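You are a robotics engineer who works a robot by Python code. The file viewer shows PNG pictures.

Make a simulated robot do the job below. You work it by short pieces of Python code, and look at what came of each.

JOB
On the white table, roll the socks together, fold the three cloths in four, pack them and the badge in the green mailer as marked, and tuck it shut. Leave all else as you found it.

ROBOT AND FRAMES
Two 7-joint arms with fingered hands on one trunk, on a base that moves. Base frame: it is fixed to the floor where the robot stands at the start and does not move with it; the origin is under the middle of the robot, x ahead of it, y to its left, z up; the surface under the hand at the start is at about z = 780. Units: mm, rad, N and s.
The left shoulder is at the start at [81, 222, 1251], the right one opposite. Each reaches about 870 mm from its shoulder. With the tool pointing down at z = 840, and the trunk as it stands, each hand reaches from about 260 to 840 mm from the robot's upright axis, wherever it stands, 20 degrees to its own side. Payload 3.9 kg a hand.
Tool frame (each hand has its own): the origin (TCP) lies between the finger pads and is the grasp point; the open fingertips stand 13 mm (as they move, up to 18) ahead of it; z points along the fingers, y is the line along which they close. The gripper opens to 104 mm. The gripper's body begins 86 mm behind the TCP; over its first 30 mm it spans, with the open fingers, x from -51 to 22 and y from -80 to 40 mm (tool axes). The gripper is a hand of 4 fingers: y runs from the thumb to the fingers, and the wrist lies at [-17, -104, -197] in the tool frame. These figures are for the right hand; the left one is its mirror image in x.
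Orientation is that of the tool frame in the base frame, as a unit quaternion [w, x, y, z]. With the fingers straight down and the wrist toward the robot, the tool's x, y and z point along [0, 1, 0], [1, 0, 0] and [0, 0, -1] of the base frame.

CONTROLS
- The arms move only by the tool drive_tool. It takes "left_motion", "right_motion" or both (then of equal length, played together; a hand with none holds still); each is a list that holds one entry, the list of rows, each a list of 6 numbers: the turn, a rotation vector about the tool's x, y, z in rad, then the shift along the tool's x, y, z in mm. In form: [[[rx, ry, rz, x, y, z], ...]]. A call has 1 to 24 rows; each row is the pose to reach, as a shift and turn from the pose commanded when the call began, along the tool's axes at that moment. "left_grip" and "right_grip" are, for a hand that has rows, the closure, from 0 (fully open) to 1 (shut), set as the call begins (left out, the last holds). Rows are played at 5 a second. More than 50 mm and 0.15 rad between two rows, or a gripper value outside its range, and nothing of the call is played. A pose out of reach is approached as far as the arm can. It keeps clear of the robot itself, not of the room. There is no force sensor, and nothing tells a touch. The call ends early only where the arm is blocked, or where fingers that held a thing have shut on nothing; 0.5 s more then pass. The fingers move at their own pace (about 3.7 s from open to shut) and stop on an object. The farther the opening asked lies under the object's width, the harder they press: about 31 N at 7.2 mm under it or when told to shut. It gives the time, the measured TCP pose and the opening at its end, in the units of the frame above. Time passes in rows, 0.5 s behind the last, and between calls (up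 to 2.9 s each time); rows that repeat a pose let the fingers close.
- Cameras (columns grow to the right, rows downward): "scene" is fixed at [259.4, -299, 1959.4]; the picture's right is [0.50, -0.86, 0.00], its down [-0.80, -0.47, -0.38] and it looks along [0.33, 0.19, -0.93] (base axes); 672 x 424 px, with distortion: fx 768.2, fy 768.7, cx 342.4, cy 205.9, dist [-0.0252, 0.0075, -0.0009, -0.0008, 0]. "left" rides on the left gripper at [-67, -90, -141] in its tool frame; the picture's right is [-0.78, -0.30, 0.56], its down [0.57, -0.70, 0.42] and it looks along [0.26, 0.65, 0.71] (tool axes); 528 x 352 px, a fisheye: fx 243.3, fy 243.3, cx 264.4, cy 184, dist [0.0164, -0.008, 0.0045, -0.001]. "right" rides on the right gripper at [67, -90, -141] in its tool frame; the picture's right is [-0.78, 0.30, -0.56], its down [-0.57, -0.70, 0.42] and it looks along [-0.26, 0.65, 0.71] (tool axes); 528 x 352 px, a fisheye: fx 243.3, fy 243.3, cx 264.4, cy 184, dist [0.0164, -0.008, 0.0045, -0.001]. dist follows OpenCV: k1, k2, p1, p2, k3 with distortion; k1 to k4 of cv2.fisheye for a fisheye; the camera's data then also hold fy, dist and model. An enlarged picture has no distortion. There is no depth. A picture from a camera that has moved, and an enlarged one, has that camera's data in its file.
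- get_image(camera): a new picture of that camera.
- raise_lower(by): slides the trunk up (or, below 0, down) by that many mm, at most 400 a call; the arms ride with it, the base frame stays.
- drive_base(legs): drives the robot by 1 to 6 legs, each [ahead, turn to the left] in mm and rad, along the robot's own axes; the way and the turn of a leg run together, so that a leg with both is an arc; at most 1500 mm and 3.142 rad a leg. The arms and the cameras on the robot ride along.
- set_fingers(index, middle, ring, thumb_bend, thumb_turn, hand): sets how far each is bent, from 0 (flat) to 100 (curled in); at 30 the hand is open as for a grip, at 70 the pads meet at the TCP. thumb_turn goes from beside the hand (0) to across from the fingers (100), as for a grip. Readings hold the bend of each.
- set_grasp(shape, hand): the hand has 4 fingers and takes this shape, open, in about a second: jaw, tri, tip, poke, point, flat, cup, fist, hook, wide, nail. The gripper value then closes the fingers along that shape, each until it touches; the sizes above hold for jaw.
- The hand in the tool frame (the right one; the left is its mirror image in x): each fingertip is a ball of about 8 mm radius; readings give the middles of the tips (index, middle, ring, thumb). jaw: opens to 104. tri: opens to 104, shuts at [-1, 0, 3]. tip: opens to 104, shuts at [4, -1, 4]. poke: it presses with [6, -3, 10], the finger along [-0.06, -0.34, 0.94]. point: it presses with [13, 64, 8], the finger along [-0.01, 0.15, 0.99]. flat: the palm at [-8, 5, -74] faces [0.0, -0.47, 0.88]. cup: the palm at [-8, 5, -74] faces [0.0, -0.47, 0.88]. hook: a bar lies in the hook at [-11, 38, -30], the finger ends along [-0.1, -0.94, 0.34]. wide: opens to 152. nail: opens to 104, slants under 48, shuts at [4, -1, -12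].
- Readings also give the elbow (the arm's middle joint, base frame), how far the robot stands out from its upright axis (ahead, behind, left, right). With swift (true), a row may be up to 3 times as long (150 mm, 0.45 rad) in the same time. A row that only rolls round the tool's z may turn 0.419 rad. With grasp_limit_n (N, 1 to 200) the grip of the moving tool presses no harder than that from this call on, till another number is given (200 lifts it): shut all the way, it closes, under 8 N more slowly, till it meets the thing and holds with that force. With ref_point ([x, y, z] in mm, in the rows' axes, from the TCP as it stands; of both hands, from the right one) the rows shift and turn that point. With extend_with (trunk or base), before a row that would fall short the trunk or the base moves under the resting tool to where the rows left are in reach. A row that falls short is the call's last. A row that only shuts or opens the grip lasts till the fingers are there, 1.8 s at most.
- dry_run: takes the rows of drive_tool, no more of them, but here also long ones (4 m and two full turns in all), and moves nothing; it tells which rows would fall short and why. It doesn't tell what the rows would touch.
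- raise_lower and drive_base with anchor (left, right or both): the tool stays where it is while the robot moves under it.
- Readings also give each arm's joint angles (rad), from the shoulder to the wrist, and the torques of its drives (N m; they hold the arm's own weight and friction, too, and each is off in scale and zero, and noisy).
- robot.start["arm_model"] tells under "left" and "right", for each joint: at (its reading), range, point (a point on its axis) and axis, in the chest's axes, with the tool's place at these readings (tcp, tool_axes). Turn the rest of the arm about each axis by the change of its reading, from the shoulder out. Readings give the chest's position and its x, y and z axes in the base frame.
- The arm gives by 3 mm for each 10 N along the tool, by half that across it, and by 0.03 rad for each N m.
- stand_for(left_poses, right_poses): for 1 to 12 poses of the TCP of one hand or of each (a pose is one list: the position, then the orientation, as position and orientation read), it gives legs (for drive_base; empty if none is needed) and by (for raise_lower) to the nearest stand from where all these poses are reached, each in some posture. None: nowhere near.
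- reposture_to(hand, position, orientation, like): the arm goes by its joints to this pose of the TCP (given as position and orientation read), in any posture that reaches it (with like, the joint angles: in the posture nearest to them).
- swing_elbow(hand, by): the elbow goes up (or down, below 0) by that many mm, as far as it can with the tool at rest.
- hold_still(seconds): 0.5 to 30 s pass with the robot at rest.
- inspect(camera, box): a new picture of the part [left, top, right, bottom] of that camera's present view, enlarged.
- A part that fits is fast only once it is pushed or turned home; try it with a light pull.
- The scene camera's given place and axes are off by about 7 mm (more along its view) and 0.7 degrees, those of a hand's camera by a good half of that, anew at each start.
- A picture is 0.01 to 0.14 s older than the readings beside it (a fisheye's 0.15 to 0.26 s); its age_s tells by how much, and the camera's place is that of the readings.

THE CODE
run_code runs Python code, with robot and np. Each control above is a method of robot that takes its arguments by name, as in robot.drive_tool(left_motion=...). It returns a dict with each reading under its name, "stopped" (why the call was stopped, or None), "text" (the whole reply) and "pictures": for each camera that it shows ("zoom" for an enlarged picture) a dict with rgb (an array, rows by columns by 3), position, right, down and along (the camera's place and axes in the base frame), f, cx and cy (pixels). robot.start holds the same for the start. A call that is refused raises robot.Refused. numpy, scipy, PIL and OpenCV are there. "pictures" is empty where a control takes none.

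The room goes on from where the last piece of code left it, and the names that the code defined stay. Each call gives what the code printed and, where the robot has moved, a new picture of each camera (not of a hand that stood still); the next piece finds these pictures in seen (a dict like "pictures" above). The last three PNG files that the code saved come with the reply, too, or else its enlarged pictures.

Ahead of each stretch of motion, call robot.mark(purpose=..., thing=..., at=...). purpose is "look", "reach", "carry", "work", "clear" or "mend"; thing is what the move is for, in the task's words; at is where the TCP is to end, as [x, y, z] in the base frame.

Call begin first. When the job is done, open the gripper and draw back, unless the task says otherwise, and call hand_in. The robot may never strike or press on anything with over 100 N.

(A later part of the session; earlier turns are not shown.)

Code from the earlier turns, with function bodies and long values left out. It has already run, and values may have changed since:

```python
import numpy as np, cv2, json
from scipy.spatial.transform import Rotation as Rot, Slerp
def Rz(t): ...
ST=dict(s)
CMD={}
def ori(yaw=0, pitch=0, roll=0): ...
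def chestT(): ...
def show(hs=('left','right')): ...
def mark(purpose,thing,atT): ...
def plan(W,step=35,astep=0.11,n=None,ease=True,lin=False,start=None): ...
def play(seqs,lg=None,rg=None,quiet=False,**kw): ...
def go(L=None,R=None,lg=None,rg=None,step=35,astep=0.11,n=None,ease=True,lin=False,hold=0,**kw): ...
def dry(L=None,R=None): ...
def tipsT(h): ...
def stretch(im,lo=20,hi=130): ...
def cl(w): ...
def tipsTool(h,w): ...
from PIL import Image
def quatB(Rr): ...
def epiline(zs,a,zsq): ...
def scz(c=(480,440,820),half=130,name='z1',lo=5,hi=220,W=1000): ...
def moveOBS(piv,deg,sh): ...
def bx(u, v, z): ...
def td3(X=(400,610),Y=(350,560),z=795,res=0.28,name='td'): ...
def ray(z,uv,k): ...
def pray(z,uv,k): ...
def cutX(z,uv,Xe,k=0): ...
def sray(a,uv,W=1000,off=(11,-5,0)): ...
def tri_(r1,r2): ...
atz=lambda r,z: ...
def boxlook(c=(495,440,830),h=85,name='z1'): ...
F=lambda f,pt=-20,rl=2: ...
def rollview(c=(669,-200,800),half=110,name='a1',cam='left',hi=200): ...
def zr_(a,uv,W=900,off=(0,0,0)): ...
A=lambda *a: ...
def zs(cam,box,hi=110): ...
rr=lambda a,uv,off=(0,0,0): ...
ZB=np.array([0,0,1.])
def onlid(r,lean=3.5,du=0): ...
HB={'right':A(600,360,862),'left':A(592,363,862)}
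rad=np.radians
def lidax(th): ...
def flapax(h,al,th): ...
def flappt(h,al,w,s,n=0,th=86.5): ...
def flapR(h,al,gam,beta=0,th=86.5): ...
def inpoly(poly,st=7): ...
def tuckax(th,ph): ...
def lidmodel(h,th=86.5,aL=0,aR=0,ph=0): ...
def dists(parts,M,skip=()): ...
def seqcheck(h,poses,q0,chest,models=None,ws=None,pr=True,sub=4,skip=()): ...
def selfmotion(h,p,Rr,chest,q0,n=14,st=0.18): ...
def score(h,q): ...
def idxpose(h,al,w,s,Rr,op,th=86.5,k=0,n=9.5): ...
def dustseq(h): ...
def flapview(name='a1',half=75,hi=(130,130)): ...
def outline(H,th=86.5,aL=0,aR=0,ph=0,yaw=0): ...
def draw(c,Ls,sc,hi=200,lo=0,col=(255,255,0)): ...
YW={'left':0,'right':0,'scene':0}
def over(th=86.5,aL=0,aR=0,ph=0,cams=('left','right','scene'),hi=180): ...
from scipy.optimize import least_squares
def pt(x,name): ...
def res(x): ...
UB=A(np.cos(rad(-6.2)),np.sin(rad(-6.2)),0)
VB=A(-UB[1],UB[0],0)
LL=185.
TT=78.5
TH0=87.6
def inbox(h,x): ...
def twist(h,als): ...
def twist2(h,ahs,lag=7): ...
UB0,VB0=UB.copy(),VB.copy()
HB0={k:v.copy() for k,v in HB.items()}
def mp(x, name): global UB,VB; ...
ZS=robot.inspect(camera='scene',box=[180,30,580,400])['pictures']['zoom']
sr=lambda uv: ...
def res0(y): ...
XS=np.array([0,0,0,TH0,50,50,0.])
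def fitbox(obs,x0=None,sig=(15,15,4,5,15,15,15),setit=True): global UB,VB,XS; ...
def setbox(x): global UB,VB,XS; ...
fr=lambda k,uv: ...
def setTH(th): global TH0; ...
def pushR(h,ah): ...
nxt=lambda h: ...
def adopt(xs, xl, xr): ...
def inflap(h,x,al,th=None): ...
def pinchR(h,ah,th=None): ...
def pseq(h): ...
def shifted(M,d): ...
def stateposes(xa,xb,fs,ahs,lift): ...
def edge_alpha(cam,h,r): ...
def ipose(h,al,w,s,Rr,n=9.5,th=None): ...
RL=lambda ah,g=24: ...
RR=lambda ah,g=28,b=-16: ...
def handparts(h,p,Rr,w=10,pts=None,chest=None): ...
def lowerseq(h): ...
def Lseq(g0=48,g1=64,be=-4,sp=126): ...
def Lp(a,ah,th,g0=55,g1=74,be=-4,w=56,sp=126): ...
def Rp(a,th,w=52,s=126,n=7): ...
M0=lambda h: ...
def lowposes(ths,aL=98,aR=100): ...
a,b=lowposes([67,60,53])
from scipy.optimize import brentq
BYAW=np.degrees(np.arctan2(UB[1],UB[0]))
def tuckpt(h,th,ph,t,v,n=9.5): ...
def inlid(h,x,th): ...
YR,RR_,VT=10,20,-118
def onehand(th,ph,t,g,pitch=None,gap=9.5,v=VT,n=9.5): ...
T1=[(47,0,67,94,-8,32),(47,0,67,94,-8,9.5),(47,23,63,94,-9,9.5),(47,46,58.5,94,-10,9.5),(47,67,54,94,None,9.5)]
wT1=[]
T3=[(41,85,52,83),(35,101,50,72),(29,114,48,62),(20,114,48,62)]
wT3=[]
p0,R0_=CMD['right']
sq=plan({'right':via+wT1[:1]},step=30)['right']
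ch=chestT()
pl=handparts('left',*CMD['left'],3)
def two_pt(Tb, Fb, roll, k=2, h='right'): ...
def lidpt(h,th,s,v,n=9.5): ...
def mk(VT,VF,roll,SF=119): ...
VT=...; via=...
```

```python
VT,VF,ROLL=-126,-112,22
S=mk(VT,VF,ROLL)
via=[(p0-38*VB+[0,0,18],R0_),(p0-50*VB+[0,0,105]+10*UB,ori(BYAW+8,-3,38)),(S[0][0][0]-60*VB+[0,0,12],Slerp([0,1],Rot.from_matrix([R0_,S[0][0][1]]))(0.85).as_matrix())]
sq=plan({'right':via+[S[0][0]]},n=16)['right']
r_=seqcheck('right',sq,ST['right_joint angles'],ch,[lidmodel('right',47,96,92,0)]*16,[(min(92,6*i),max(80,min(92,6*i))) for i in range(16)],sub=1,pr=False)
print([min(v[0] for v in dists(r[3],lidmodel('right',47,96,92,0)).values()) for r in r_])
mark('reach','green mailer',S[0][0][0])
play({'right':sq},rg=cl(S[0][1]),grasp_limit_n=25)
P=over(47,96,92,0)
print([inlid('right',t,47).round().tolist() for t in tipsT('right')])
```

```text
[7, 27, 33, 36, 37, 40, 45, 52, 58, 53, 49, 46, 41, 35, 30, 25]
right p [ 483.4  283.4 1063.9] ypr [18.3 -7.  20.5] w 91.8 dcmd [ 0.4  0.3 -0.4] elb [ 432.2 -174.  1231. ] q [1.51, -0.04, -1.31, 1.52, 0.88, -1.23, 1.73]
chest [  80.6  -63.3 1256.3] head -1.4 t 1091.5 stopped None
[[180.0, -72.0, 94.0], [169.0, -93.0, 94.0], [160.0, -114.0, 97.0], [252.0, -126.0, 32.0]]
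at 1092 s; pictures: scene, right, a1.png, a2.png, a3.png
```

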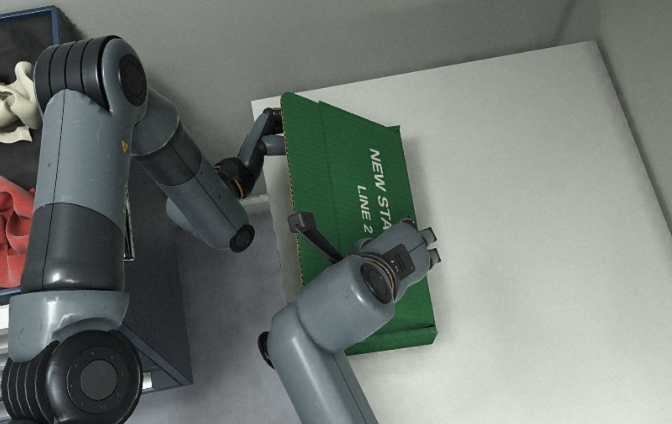

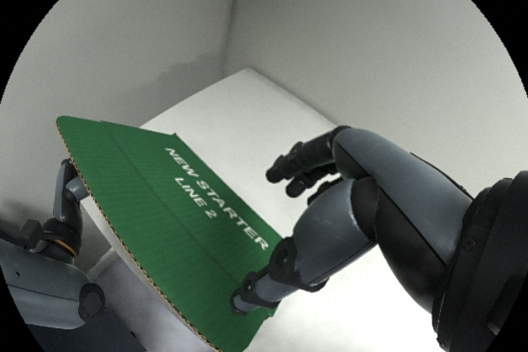

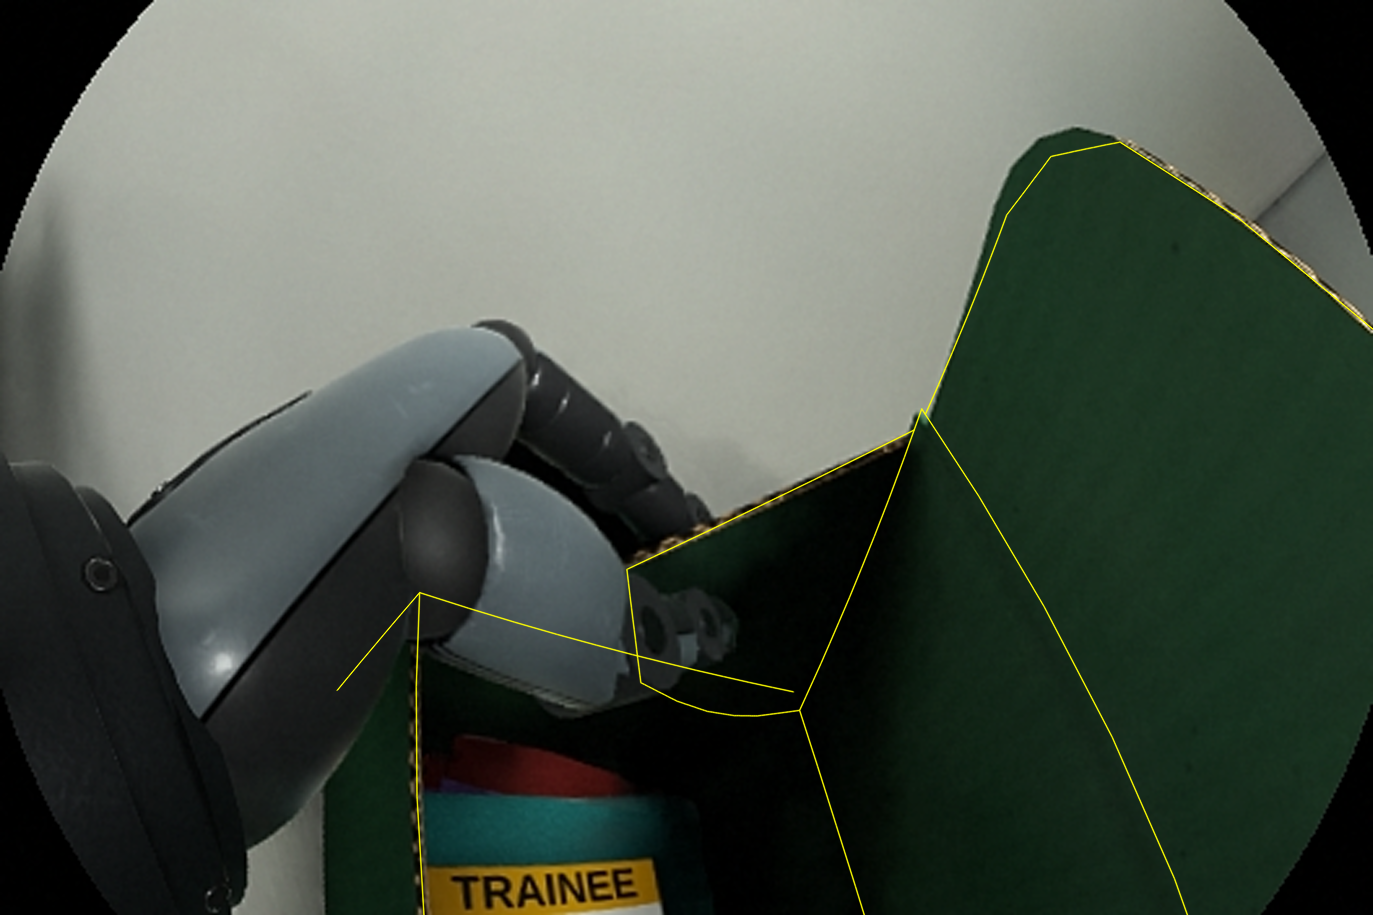

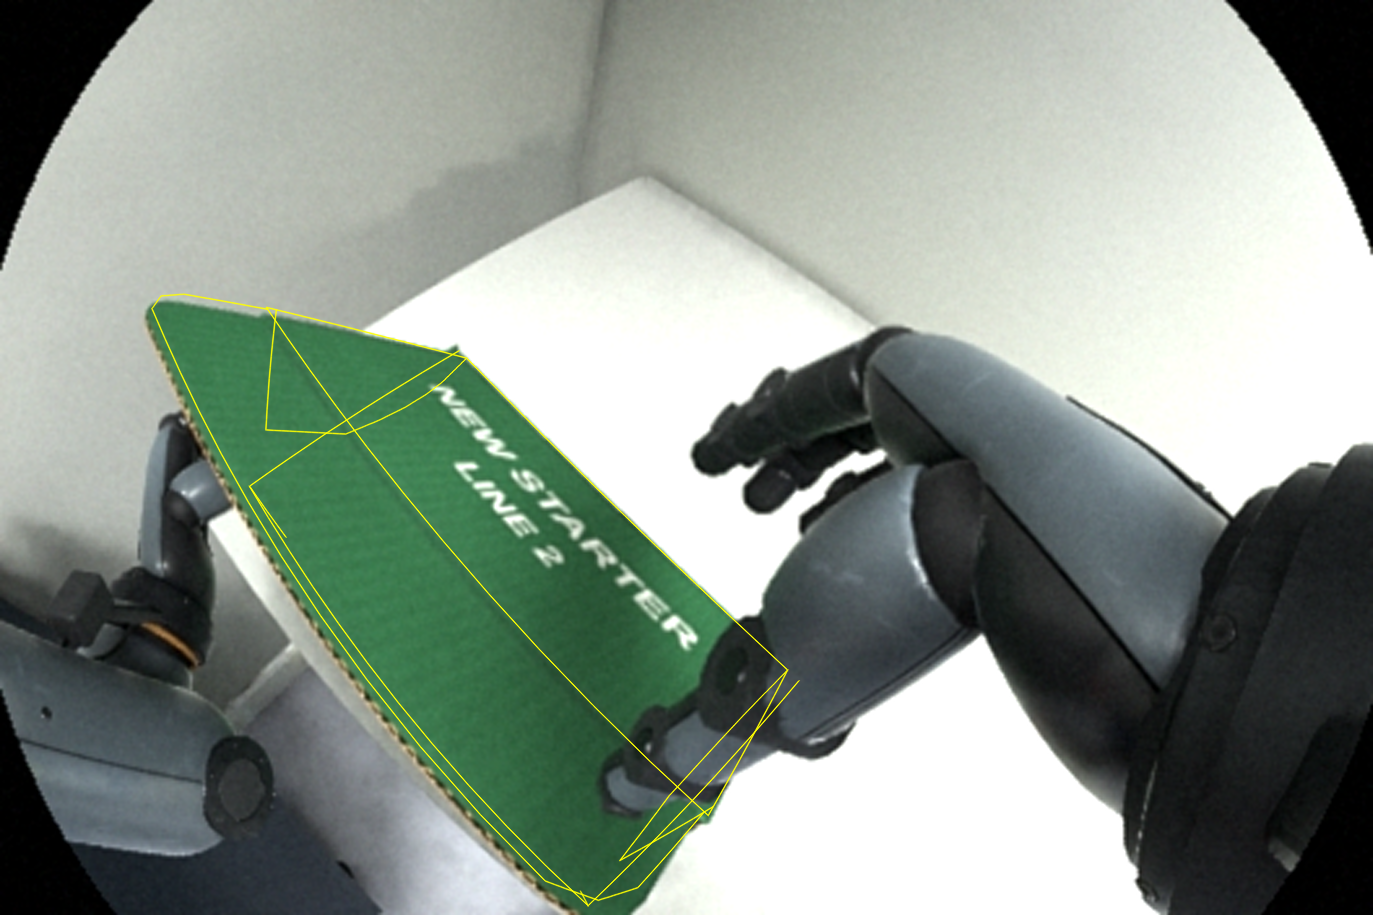

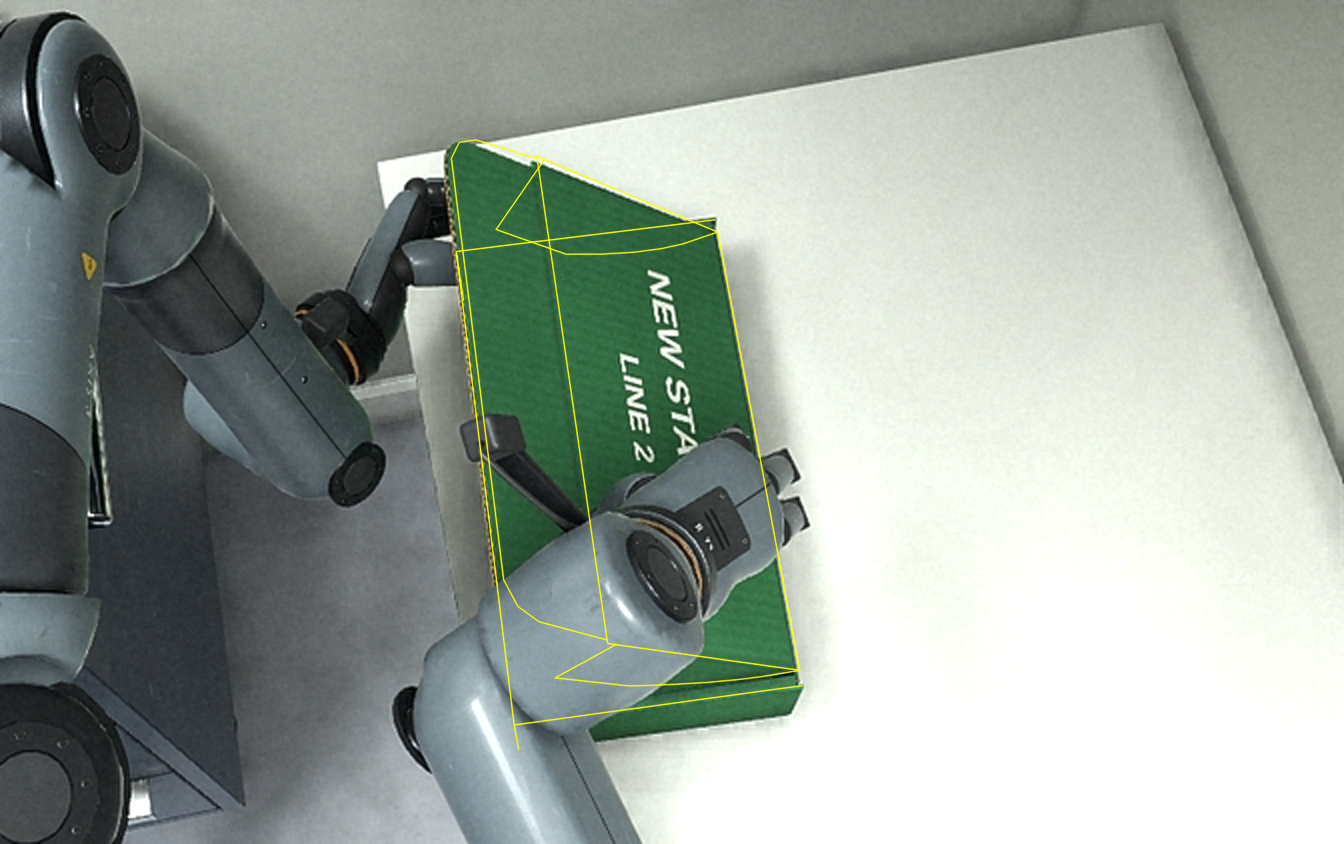

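```python
mark('work','green mailer',S[-1][0][0])
go(R=[s[0] for s in S[1:4]],step=10)
P=over(46.5,96,92,46)
print([inlid('right',t,46.5).round().tolist() for t in tipsT('right')])
```

```text
right p [ 448.   286.2 1002.2] ypr [ 18.6 -10.1  22.1] w 91.4 dcmd [ 1.1 -0.2  0.8] elb [ 432.4 -165.9 1261. ] q [1.66, -0.02, -1.56, 1.56, 0.98, -1.0, 1.96]
chest [  81.2  -63.4 1254.2] head -1.4 t 1093.8 stopped None
[[158.0, -72.0, 25.0], [146.0, -93.0, 25.0], [137.0, -114.0, 27.0], [234.0, -127.0, -32.0]]
at 1094 s; pictures: scene, right, a1.png, a2.png, a3.png
```

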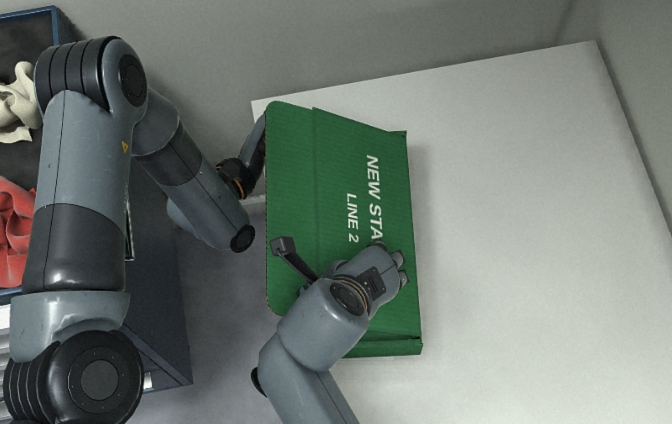

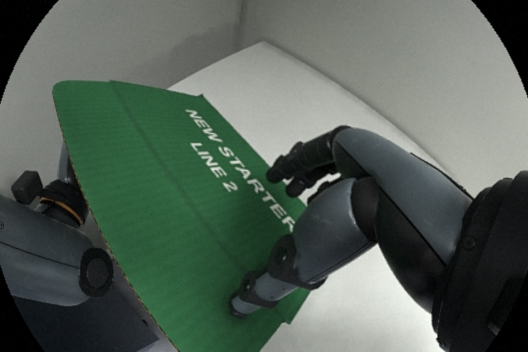

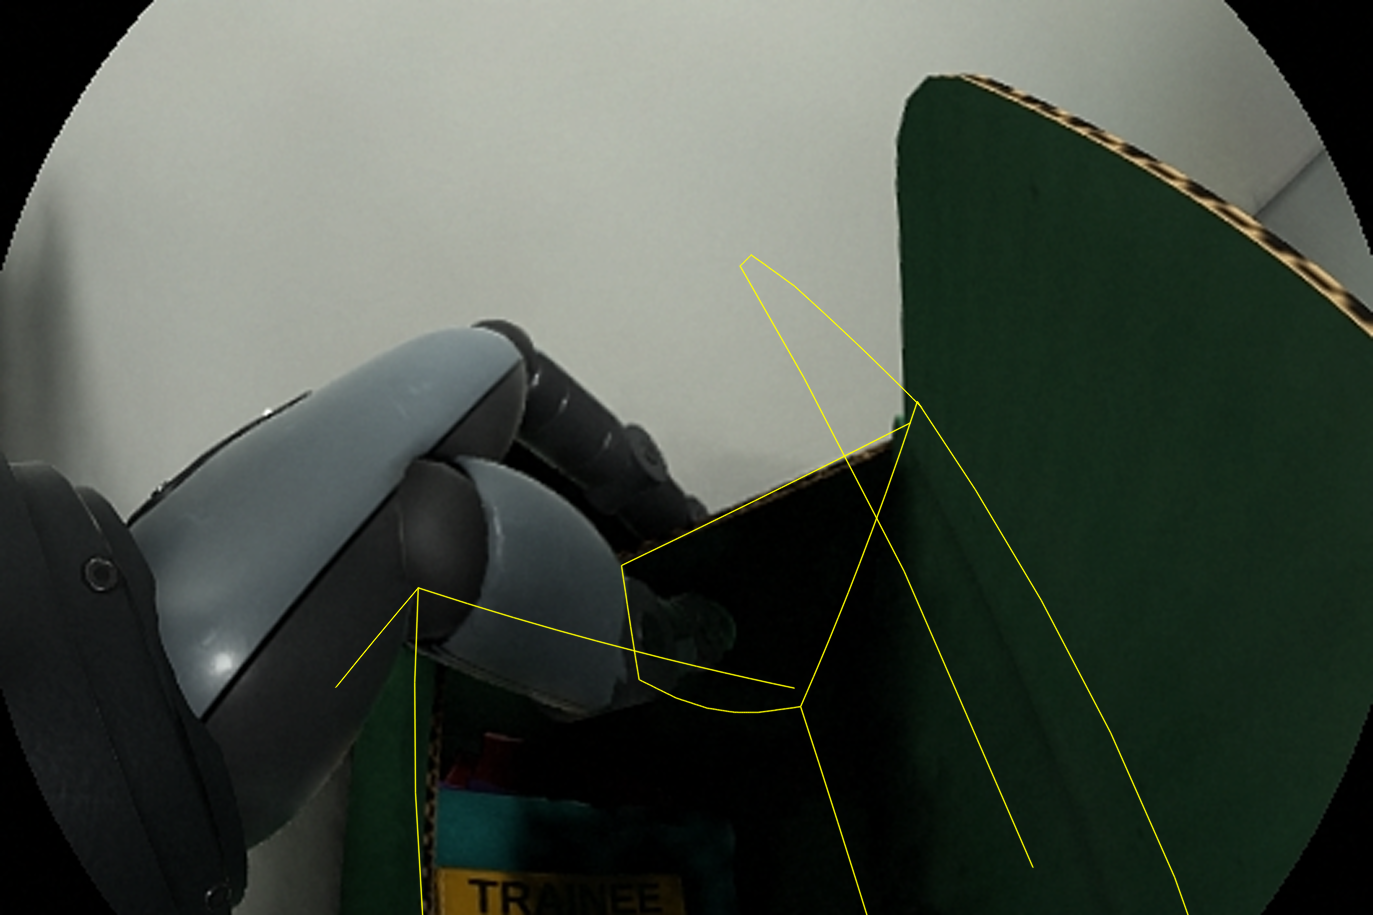

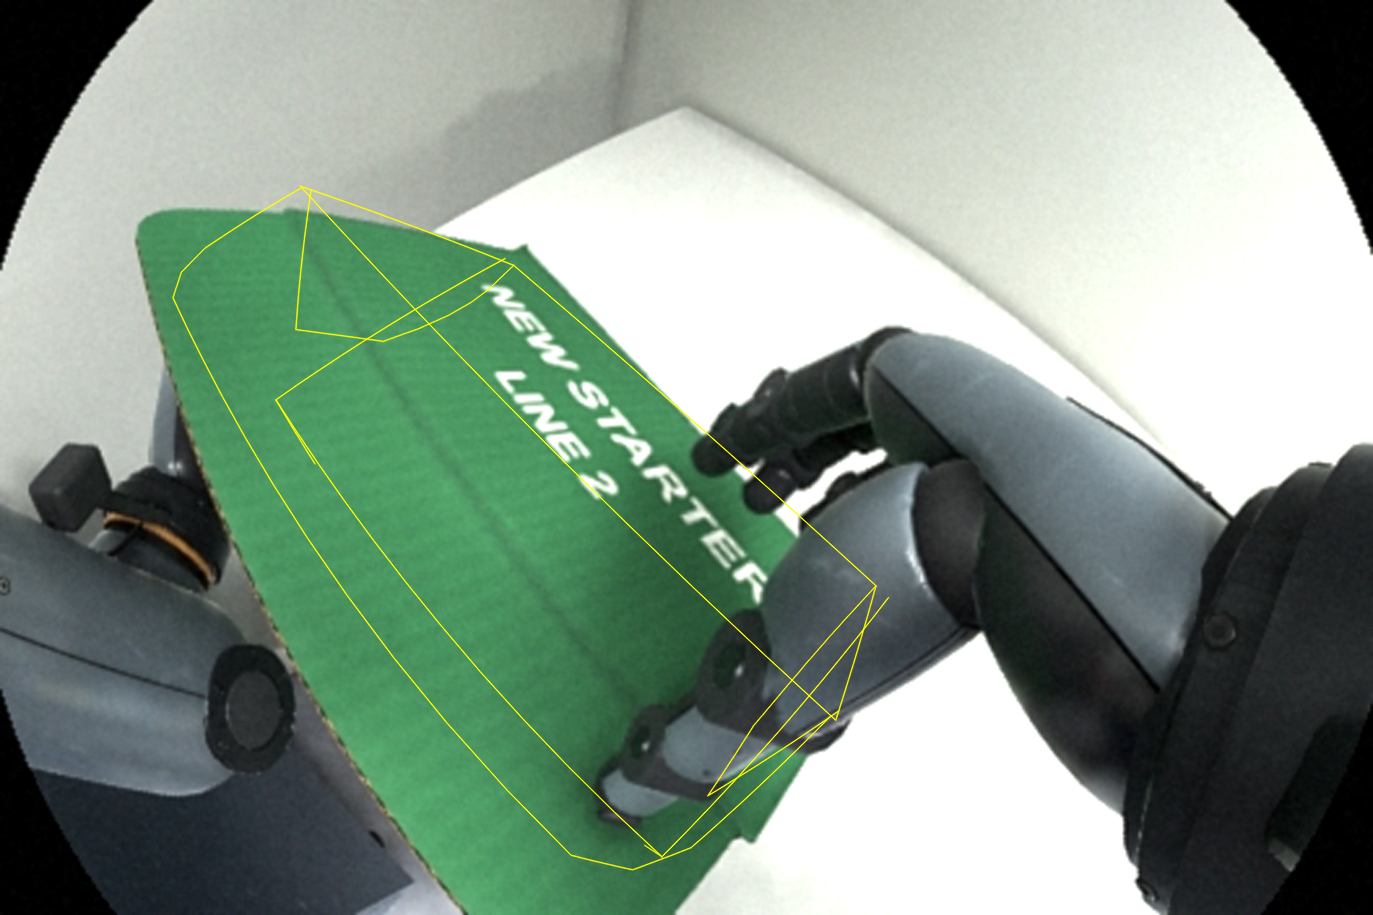

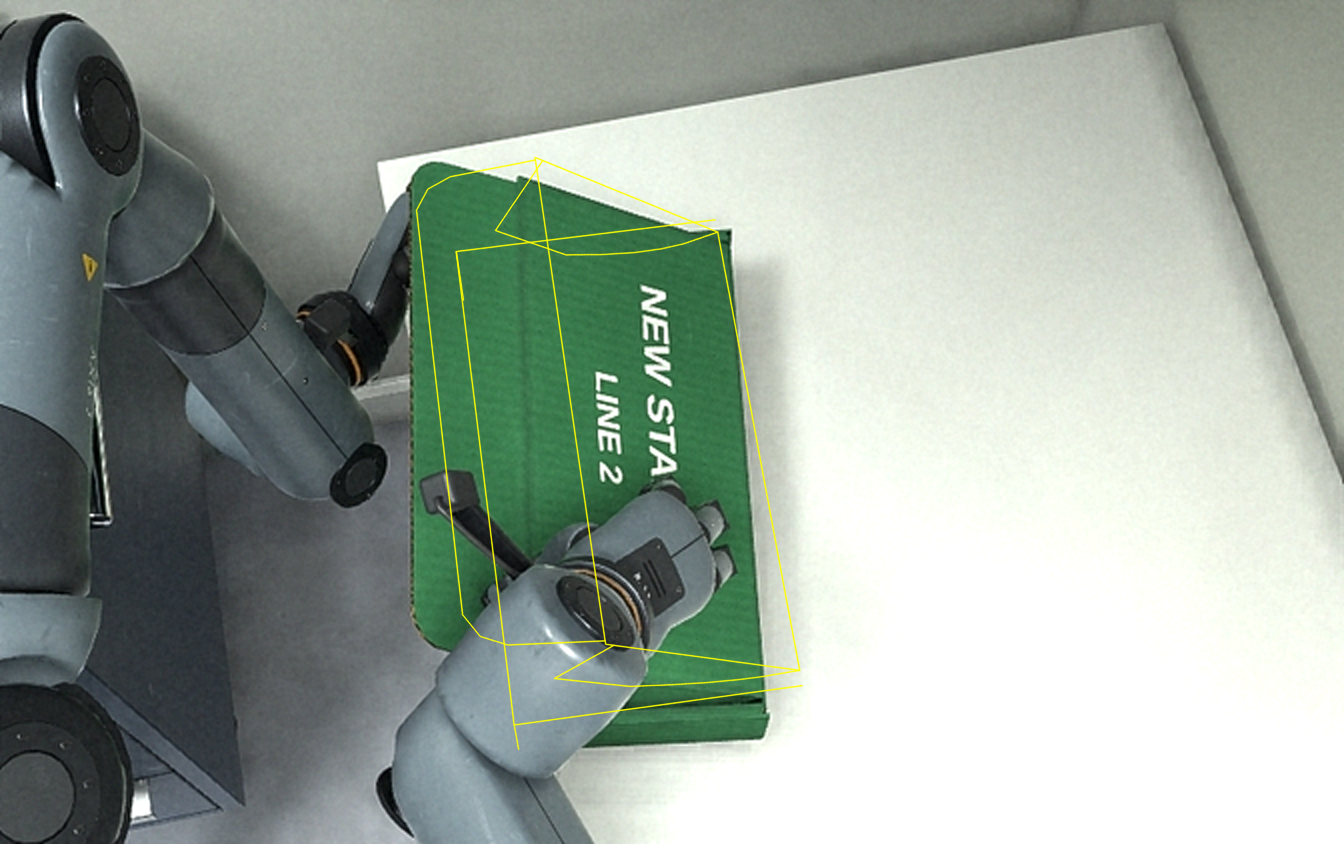

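```python
import inspect as _i
print(XS, HB, UB, VB, TH0)
show()
```

```text
[-10.9  24.8   1.1  47.   96.   98.    0. ] {'right': array([590.1, 379. , 862. ]), 'left': array([581.1, 376.2, 864. ]), 'scene': array([591.7, 391.1, 855.2])} [ 1.  -0.1  0. ] [0.1 1.  0. ] 47
left p [467.6 540.1 915. ] ypr [ 88.4  -3.8 -79.9] w 3.7 dcmd [-0.2 -1.  -0.9] elb [ 222.1  440.2 1288.1] q [0.86, 1.71, -2.13, 1.93, 2.48, 1.34, 1.2]
right p [ 448.   286.2 1002.2] ypr [ 18.6 -10.1  22.1] w 91.4 dcmd [ 1.1 -0.2  0.8] elb [ 432.4 -165.9 1261. ] q [1.66, -0.02, -1.56, 1.56, 0.98, -1.0, 1.96]
chest [  81.2  -63.4 1254.2] head -1.4 t 1093.8 stopped None
at 1094 s; pictures: none, as the robot has not moved
```

```python
P=over(40,96,98,18)
print(HB0,UB0,YW)
```

```text
{'right': array([601. , 354.2, 862. ]), 'left': array([592. , 351.4, 864. ]), 'scene': array([602.6, 366.3, 855.2])} [ 1.  -0.1  0. ] {'left': 0, 'right': 0, 'scene': np.float64(1.7638166911990294)}
at 1094 s; pictures: a1.png, a2.png, a3.png
```

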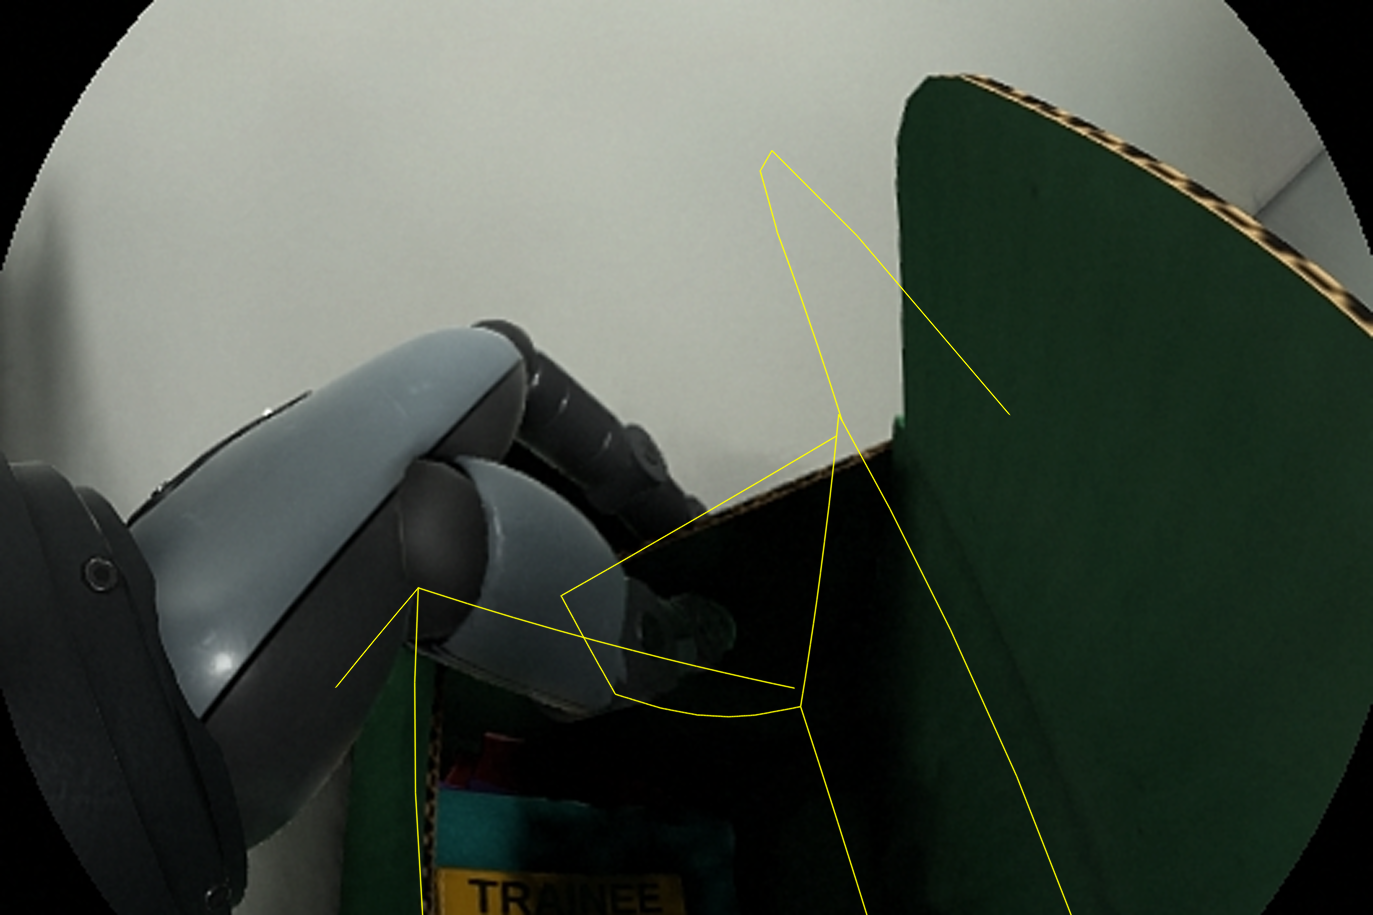

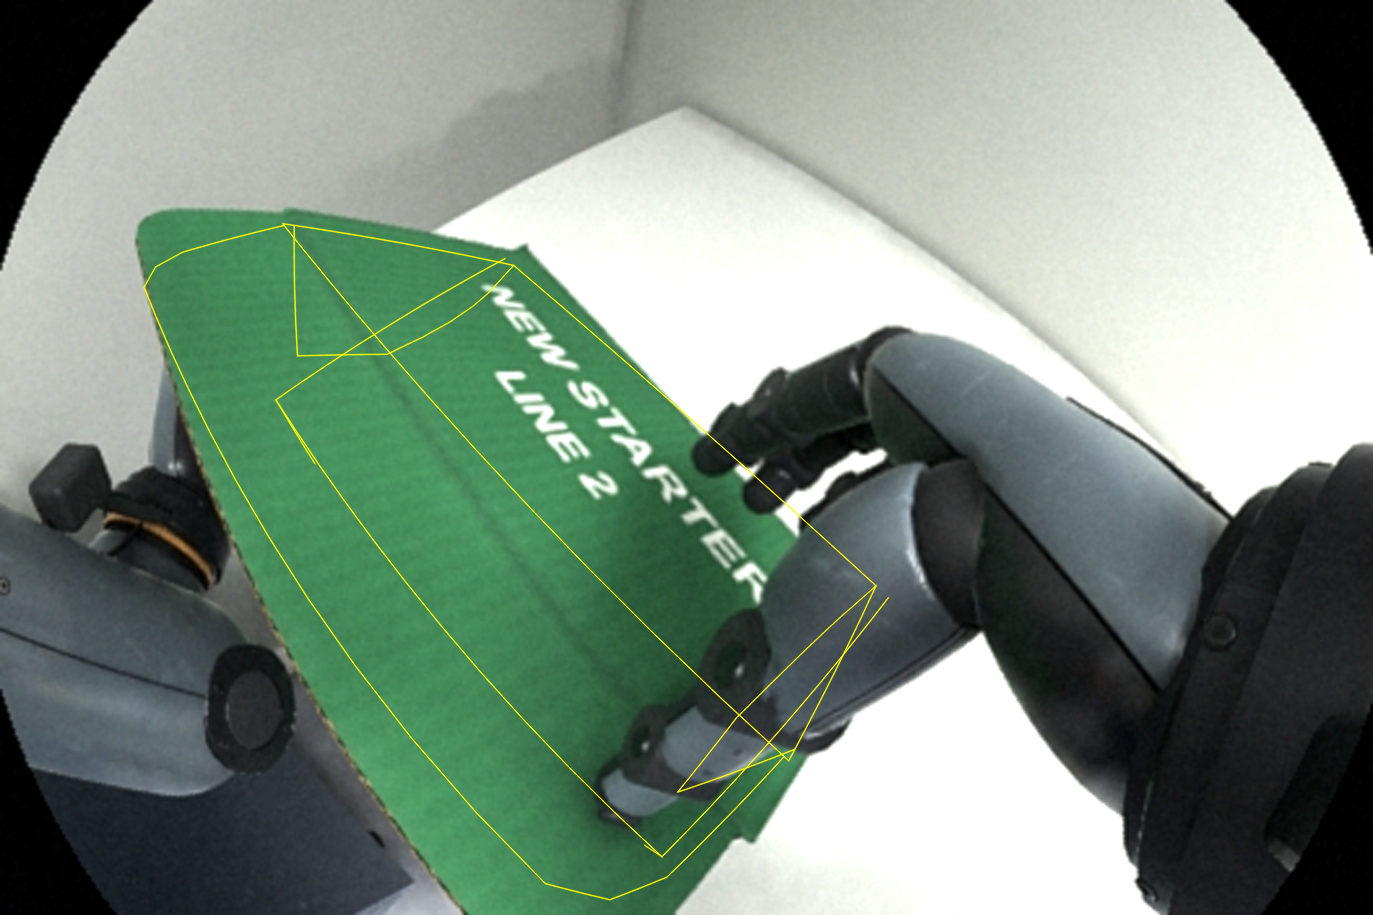

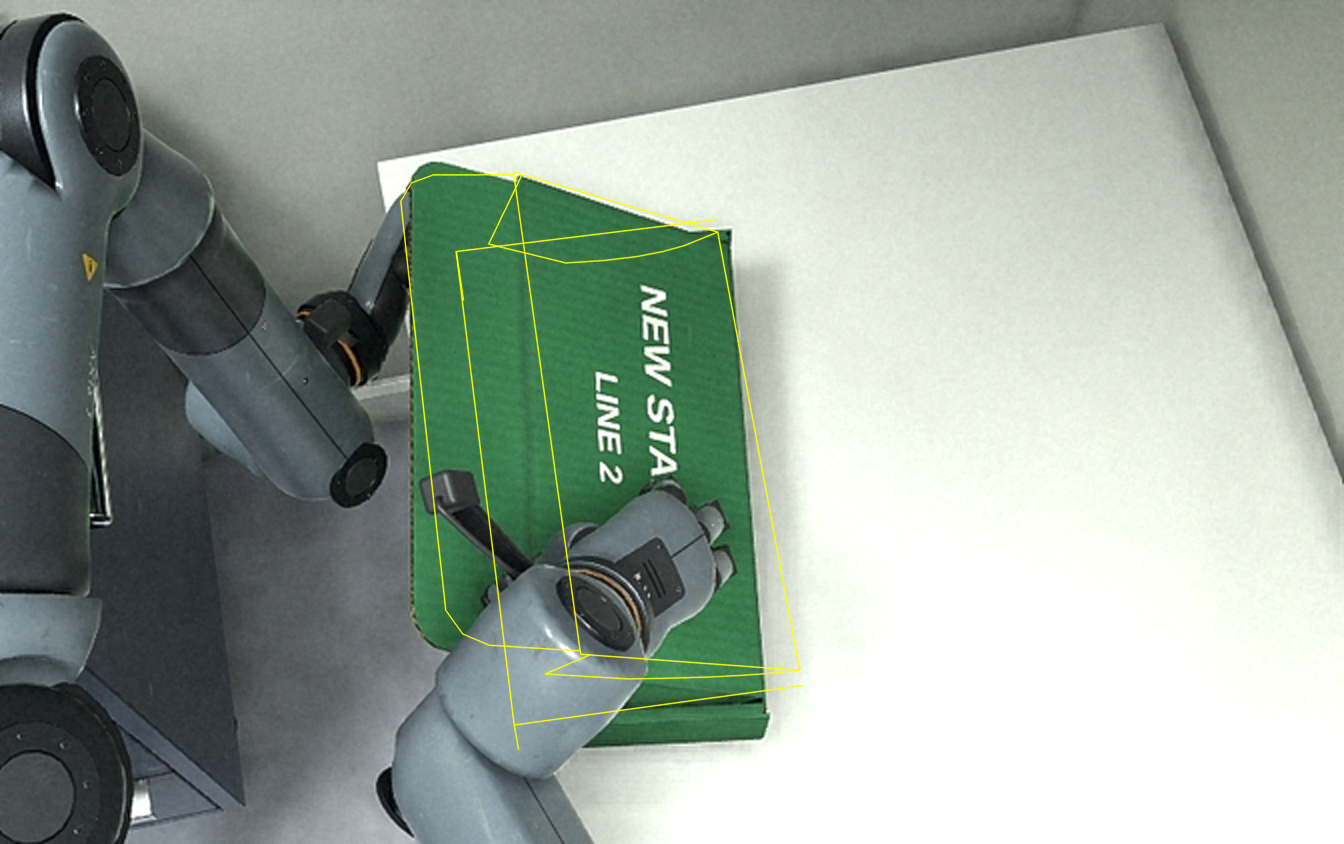

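```python
print(ZS['rgb'].shape, ZS['position'])
os_=[('scene',n,sr(uv)) for n,uv in [('Lwallb',(731,230)),('Lcrease',(518,177)),('Rwallb',(768,713)),('Rfootb',(765,738)),('Rtop',(412,615)),('Ltop',(412,185))]]
ol_=[('left',n,fr('left',uv)) for n,uv in [('Lcrease',(896,417)),('Lnotch',(893,440)),('Lside',(897,150))]]
or_=[('right',n,fr('right',uv)) for n,uv in [('Lcrease',(287,209)),('Lwallb',(526,245)),('Rcrease',(752,841))]]
x0=[-20,15,-6,40,96,98,12]
xs=fitbox(os_,x0,setit=False); xa=fitbox(os_+ol_+or_,x0,setit=False); xr=fitbox(or_,xs,setit=False); xl=fitbox(ol_,xs,setit=False)
print(tipsT('right').round(1)); print(tipsT('left').round(1))
```

```text
(422, 672, 3) [ 259.4 -299.  1959.4]
dx dy yaw th aL aR ph [-16.7  10.2  -4.1  36.8  96.   98.    5.6] [('s:Lwallb', 1.8), ('s:Lcrease', 0.3), ('s:Rwallb', 1.0), ('s:Rfootb', 0.7), ('s:Rtop', 2.6), ('s:Ltop', 1.5)]
dx dy yaw th aL aR ph [-24.5   9.2  -3.7  42.5  96.   98.    8.8] [('s:Lwallb', 5.1), ('s:Lcrease', 2.5), ('s:Rwallb', 2.1), ('s:Rfootb', 3.7), ('s:Rtop', 4.3), ('s:Ltop', 1.6), ('l:Lcrease', 2.8), ('l:Lnotch', 2.8), ('l:Lside', 7.1), ('r:Lcrease', 1.6), ('r:Lwallb', 8.0), ('r:Rcrease', 4.3)]
dx dy yaw th aL aR ph [-21.2   9.8  -4.7  40.1  96.   98.    5.6] [('r:Lcrease', 2.6), ('r:Lwallb', 6.3), ('r:Rcrease', 3.5)]
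dx dy yaw th aL aR ph [-39.4   1.9  -1.   45.3  96.   98.   14.3] [('l:Lcrease', 0.1), ('l:Lnotch', 0.5), ('l:Lside', 0.5)]
[[ 493.8  315.3  993.7]
 [ 499.3  293.9  985.3]
 [ 505.6  272.   979.7]
 [ 395.2  269.1 1010.3]]
[[472.8 548.8 921.1]
 [469.  550.3 902.7]
 [461.7 548.4 885. ]
 [469.1 533.6 914.6]]
at 1094 s; pictures: none, as the robot has not moved
```

```python
z1=robot.inspect(camera='scene',box=[330,270,450,375])['pictures']['zoom']
Image.fromarray(cv2.resize(stretch(z1['rgb'],0,255),None,fx=1.8,fy=1.8,interpolation=cv2.INTER_CUBIC)).save('a1.png')
z2=robot.inspect(camera='scene',box=[280,80,440,190])['pictures']['zoom']
Image.fromarray(cv2.resize(stretch(z2['rgb'],0,255),None,fx=1.8,fy=1.8,interpolation=cv2.INTER_CUBIC)).save('a2.png')
Image.fromarray(cv2.resize(stretch(P['left']['rgb'],0,70),None,fx=2.6,fy=2.6,interpolation=cv2.INTER_CUBIC)).save('a3.png')
print(z1['rgb'].shape,z2['rgb'].shape, np.degrees(np.arctan2(UB0[1],UB0[0])))
```

```text
(422, 672, 3) (422, 672, 3) -6.2
at 1094 s; pictures: a1.png, a2.png, a3.png
```

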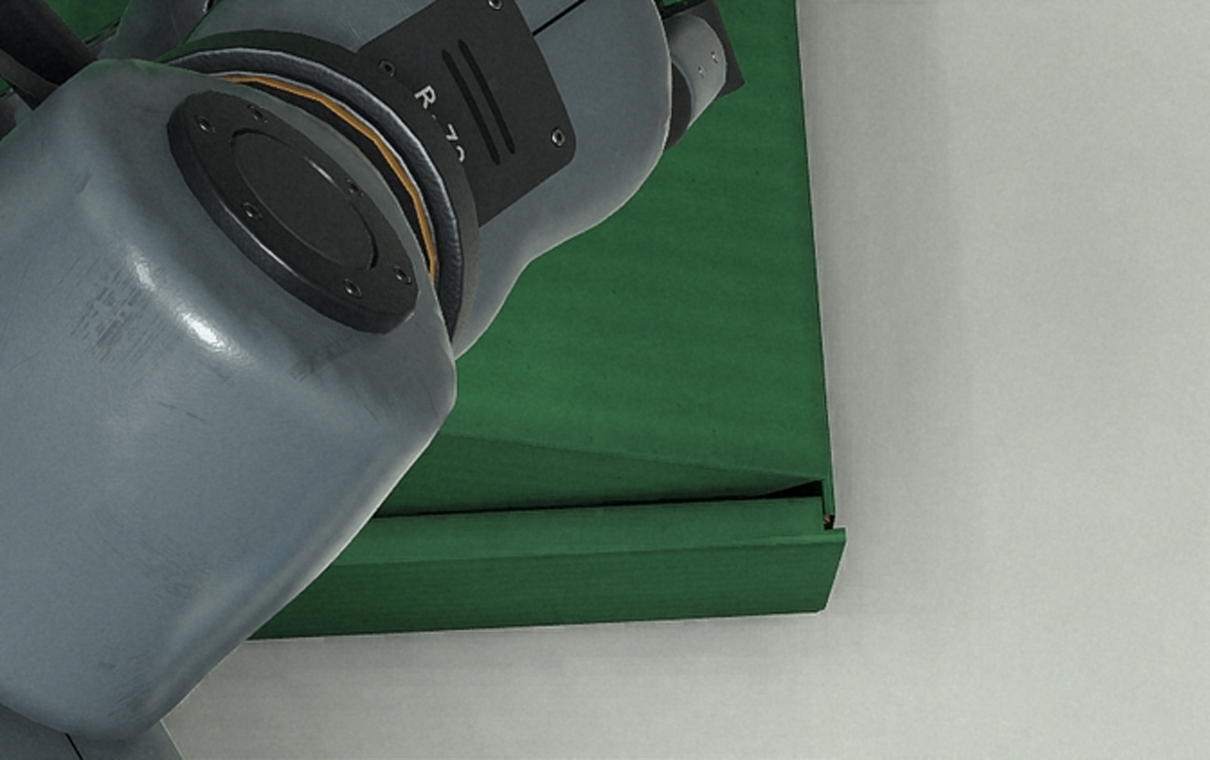

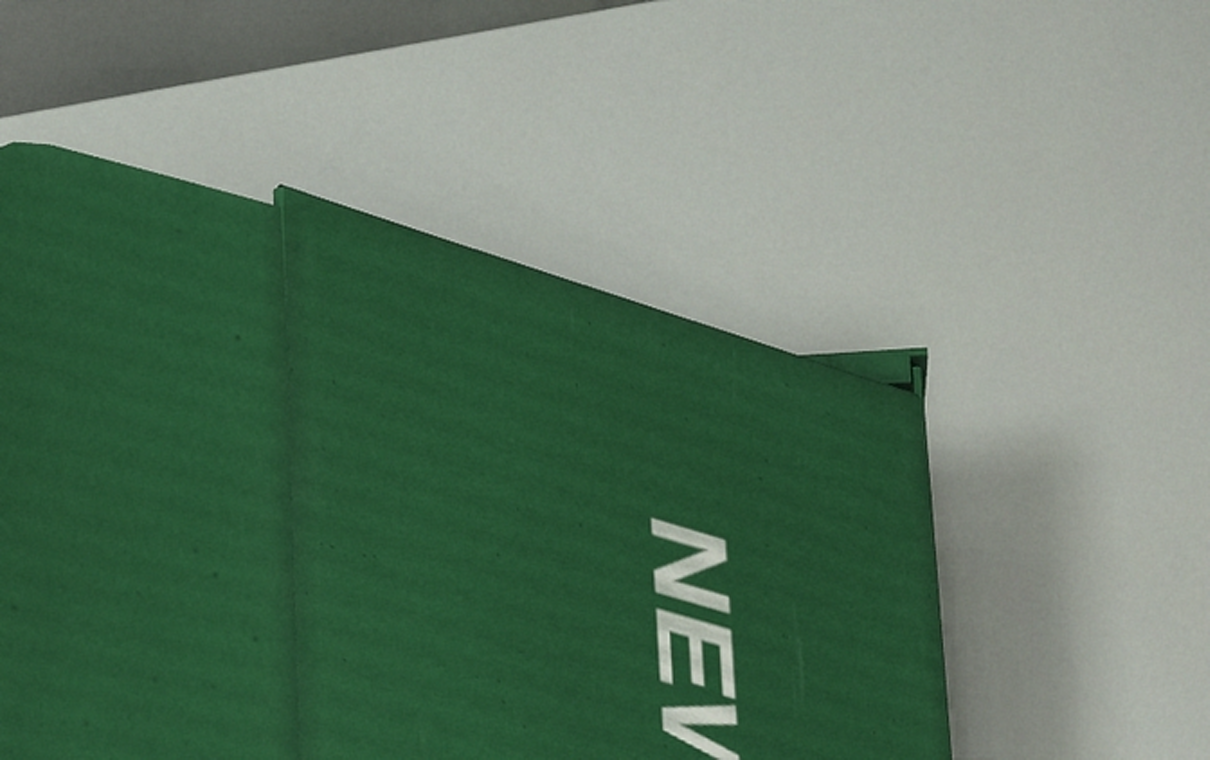

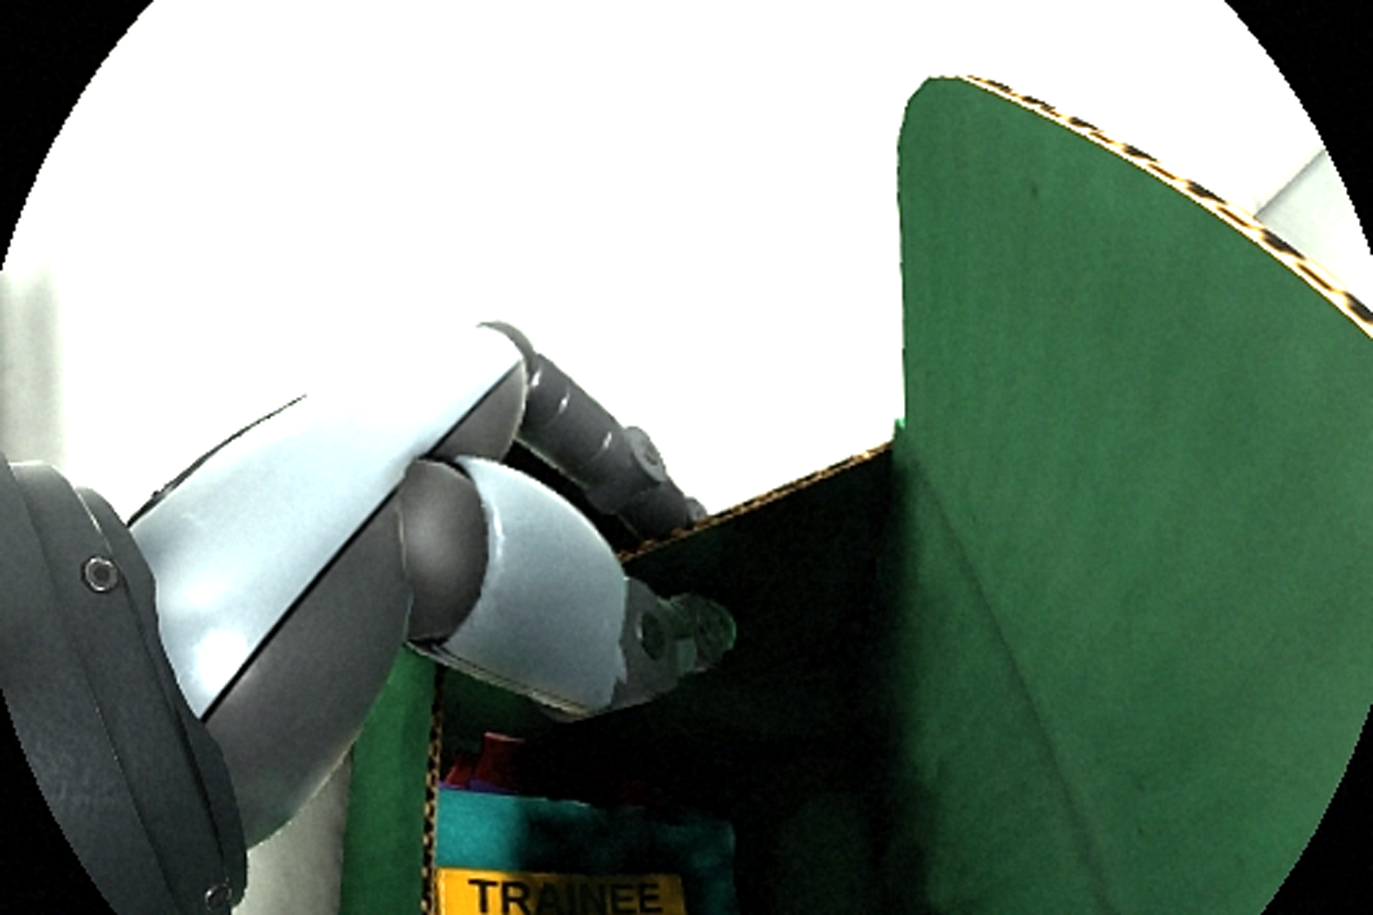

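```python
def mp3(x,name,k):
    # x: dx,dy,yaw,th,aL,aR,ph,dz,pitch(back up +),roll(left up +)
    xx=np.array(x[:7],float); xx[:3]=0
    if isinstance(name,str): q=mp(xx,name)
    else: q=name(xx)
    c=-186*UB0-80*ZB
    Rt=Rot.from_rotvec(-VB0*rad(x[8])+UB0*rad(x[9])).as_matrix()
    q=Rt@(q-c)+c+[0,0,x[7]]
    return HB0[k]+Rz(rad(x[2]+YW[k]))@q+[x[0],x[1],0]
def bp(u,v,z): return lambda x: u*UB0+v*VB0+z*ZB
def lp_(s,v,t=0):
    def f(x):
        th,ph=rad(x[3]),rad(x[6]); es=-UB0*np.cos(th)+ZB*np.sin(th); et=-UB0*np.cos(th-ph)+ZB*np.sin(th-ph)
        return s*es+v*VB0+t*et
    return f
LN={'ftop':(bp(-186,170,0),bp(-186,-170,0)),'ffoot':(bp(-187,170,-80),bp(-187,-170,-80)),'tip':(lp_(LL,130,TT),lp_(LL,-130,TT)),'crease':(lp_(LL,160),lp_(LL,-160)),'hinge':(bp(1,160,1),bp(1,-160,1)),
    'Rfoot':(bp(0,-171,-80),bp(-186,-171,-80)),'Rtopo':(bp(0,-171,0),bp(-186,-171,0)),'Ltopo':(bp(0,171,0),bp(-186,171,0)),'Ledge':(lp_(0,162),lp_(LL,162)),'Redge':(lp_(0,-162),lp_(LL,-162))}
def fit3(obs,x0,sig,pr=True):
    x0=np.array(x0,float)
    def res(x):
        r=[]
        for k,nm,(p,d) in obs:
            if nm in LN:
                a,b=mp3(x,LN[nm][0],k),mp3(x,LN[nm][1],k); n=np.cross(b-a,d); n/=np.linalg.norm(n); r+=[(a-p)@n/(1.7 if k!='scene' else 2.2),0,0]
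            else:
                e=mp3(x,nm,k)-p; r+=list(np.cross(e,d)/(1+min(np.linalg.norm(e),350)/300))
        return np.r_[r,(x-x0)/np.array(sig)]
    s=least_squares(res,x0)
    if pr: print('dx dy yaw th aL aR ph dz pitch roll',s.x.round(1),'cost',round(s.cost,1),[(o[0][0]+':'+o[1],round(float(np.linalg.norm(v)),1)) for o,v in zip(obs,res(s.x)[:3*len(obs)].reshape(-1,3))])
    return s.x
ex=[('left','ftop',fr('left',(438,700))),('left','ftop',fr('left',(430,900))),('left','ffoot',fr('left',(351,770))),('left','ffoot',fr('left',(344,870))),('left','tip',fr('left',(1100,135))),('left','tip',fr('left',(1360,320))),('left','crease',fr('left',(1030,720))),
    ('right','tip',fr('right',(200,470))),('right','tip',fr('right',(400,830))),('right','crease',fr('right',(520,570))),('right','hinge',fr('right',(640,370)))]
x0=[-22,10,-4.3,42,96,98,8,0,0,0]
for sg in ((15,15,4,5,15,15,15,1e-3,1e-3,1e-3),(15,15,4,8,15,15,15,1e-3,8,1e-3),(15,15,4,8,15,15,15,5,8,5)):
    X3=fit3(os_+ol_+or_+ex,x0,sg)
```

```text
dx dy yaw th aL aR ph dz pitch roll [-23.5   8.4  -4.5  41.7  96.   98.    6.9   0.    0.    0. ] cost 178.1 [('s:Lwallb', 4.0), ('s:Lcrease', 3.1), ('s:Rwallb', 2.7), ('s:Rfootb', 4.3), ('s:Rtop', 4.6), ('s:Ltop', 2.8), ('l:Lcrease', 3.7), ('l:Lnotch', 3.5), ('l:Lside', 8.3), ('r:Lcrease', 2.4), ('r:Lwallb', 7.3), ('r:Rcrease', 2.9), ('l:ftop', 2.4), ('l:ftop', 2.6), ('l:ffoot', 3.5), ('l:ffoot', 4.1), ('l:tip', 4.0), ('l:tip', 3.2), ('l:crease', 0.9), ('r:tip', 4.1), ('r:tip', 2.7), ('r:crease', 2.9), ('r:hinge', 3.6)]
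dx dy yaw th aL aR ph dz pitch roll [-14.8   3.7  -4.2  42.6  96.   98.    3.9   0.    4.4   0. ] cost 32.0 [('s:Lwallb', 1.9), ('s:Lcrease', 1.6), ('s:Rwallb', 1.3), ('s:Rfootb', 1.7), ('s:Rtop', 2.5), ('s:Ltop', 1.4), ('l:Lcrease', 1.8), ('l:Lnotch', 2.0), ('l:Lside', 3.6), ('r:Lcrease', 0.4), ('r:Lwallb', 2.8), ('r:Rcrease', 1.6), ('l:ftop', 1.2), ('l:ftop', 1.2), ('l:ffoot', 1.3), ('l:ffoot', 0.9), ('l:tip', 0.2), ('l:tip', 0.9), ('l:crease', 1.5), ('r:tip', 0.5), ('r:tip', 0.6), ('r:crease', 0.9), ('r:hinge', 1.8)]
dx dy yaw th aL aR ph dz pitch roll [-16.3  10.1  -4.2  40.6  96.   98.    4.    1.5   2.7   2.2] cost 15.0 [('s:Lwallb', 1.4), ('s:Lcrease', 1.4), ('s:Rwallb', 1.1), ('s:Rfootb', 0.6), ('s:Rtop', 0.3), ('s:Ltop', 1.2), ('l:Lcrease', 1.1), ('l:Lnotch', 1.5), ('l:Lside', 3.4), ('r:Lcrease', 0.5), ('r:Lwallb', 1.3), ('r:Rcrease', 1.1), ('l:ftop', 0.2), ('l:ftop', 0.3), ('l:ffoot', 0.9), ('l:ffoot', 0.2), ('l:tip', 0.0), ('l:tip', 0.1), ('l:crease', 0.7), ('r:tip', 0.8), ('r:tip', 0.3), ('r:crease', 0.0), ('r:hinge', 1.2)]
at 1094 s; pictures: none, as the robot has not moved
```

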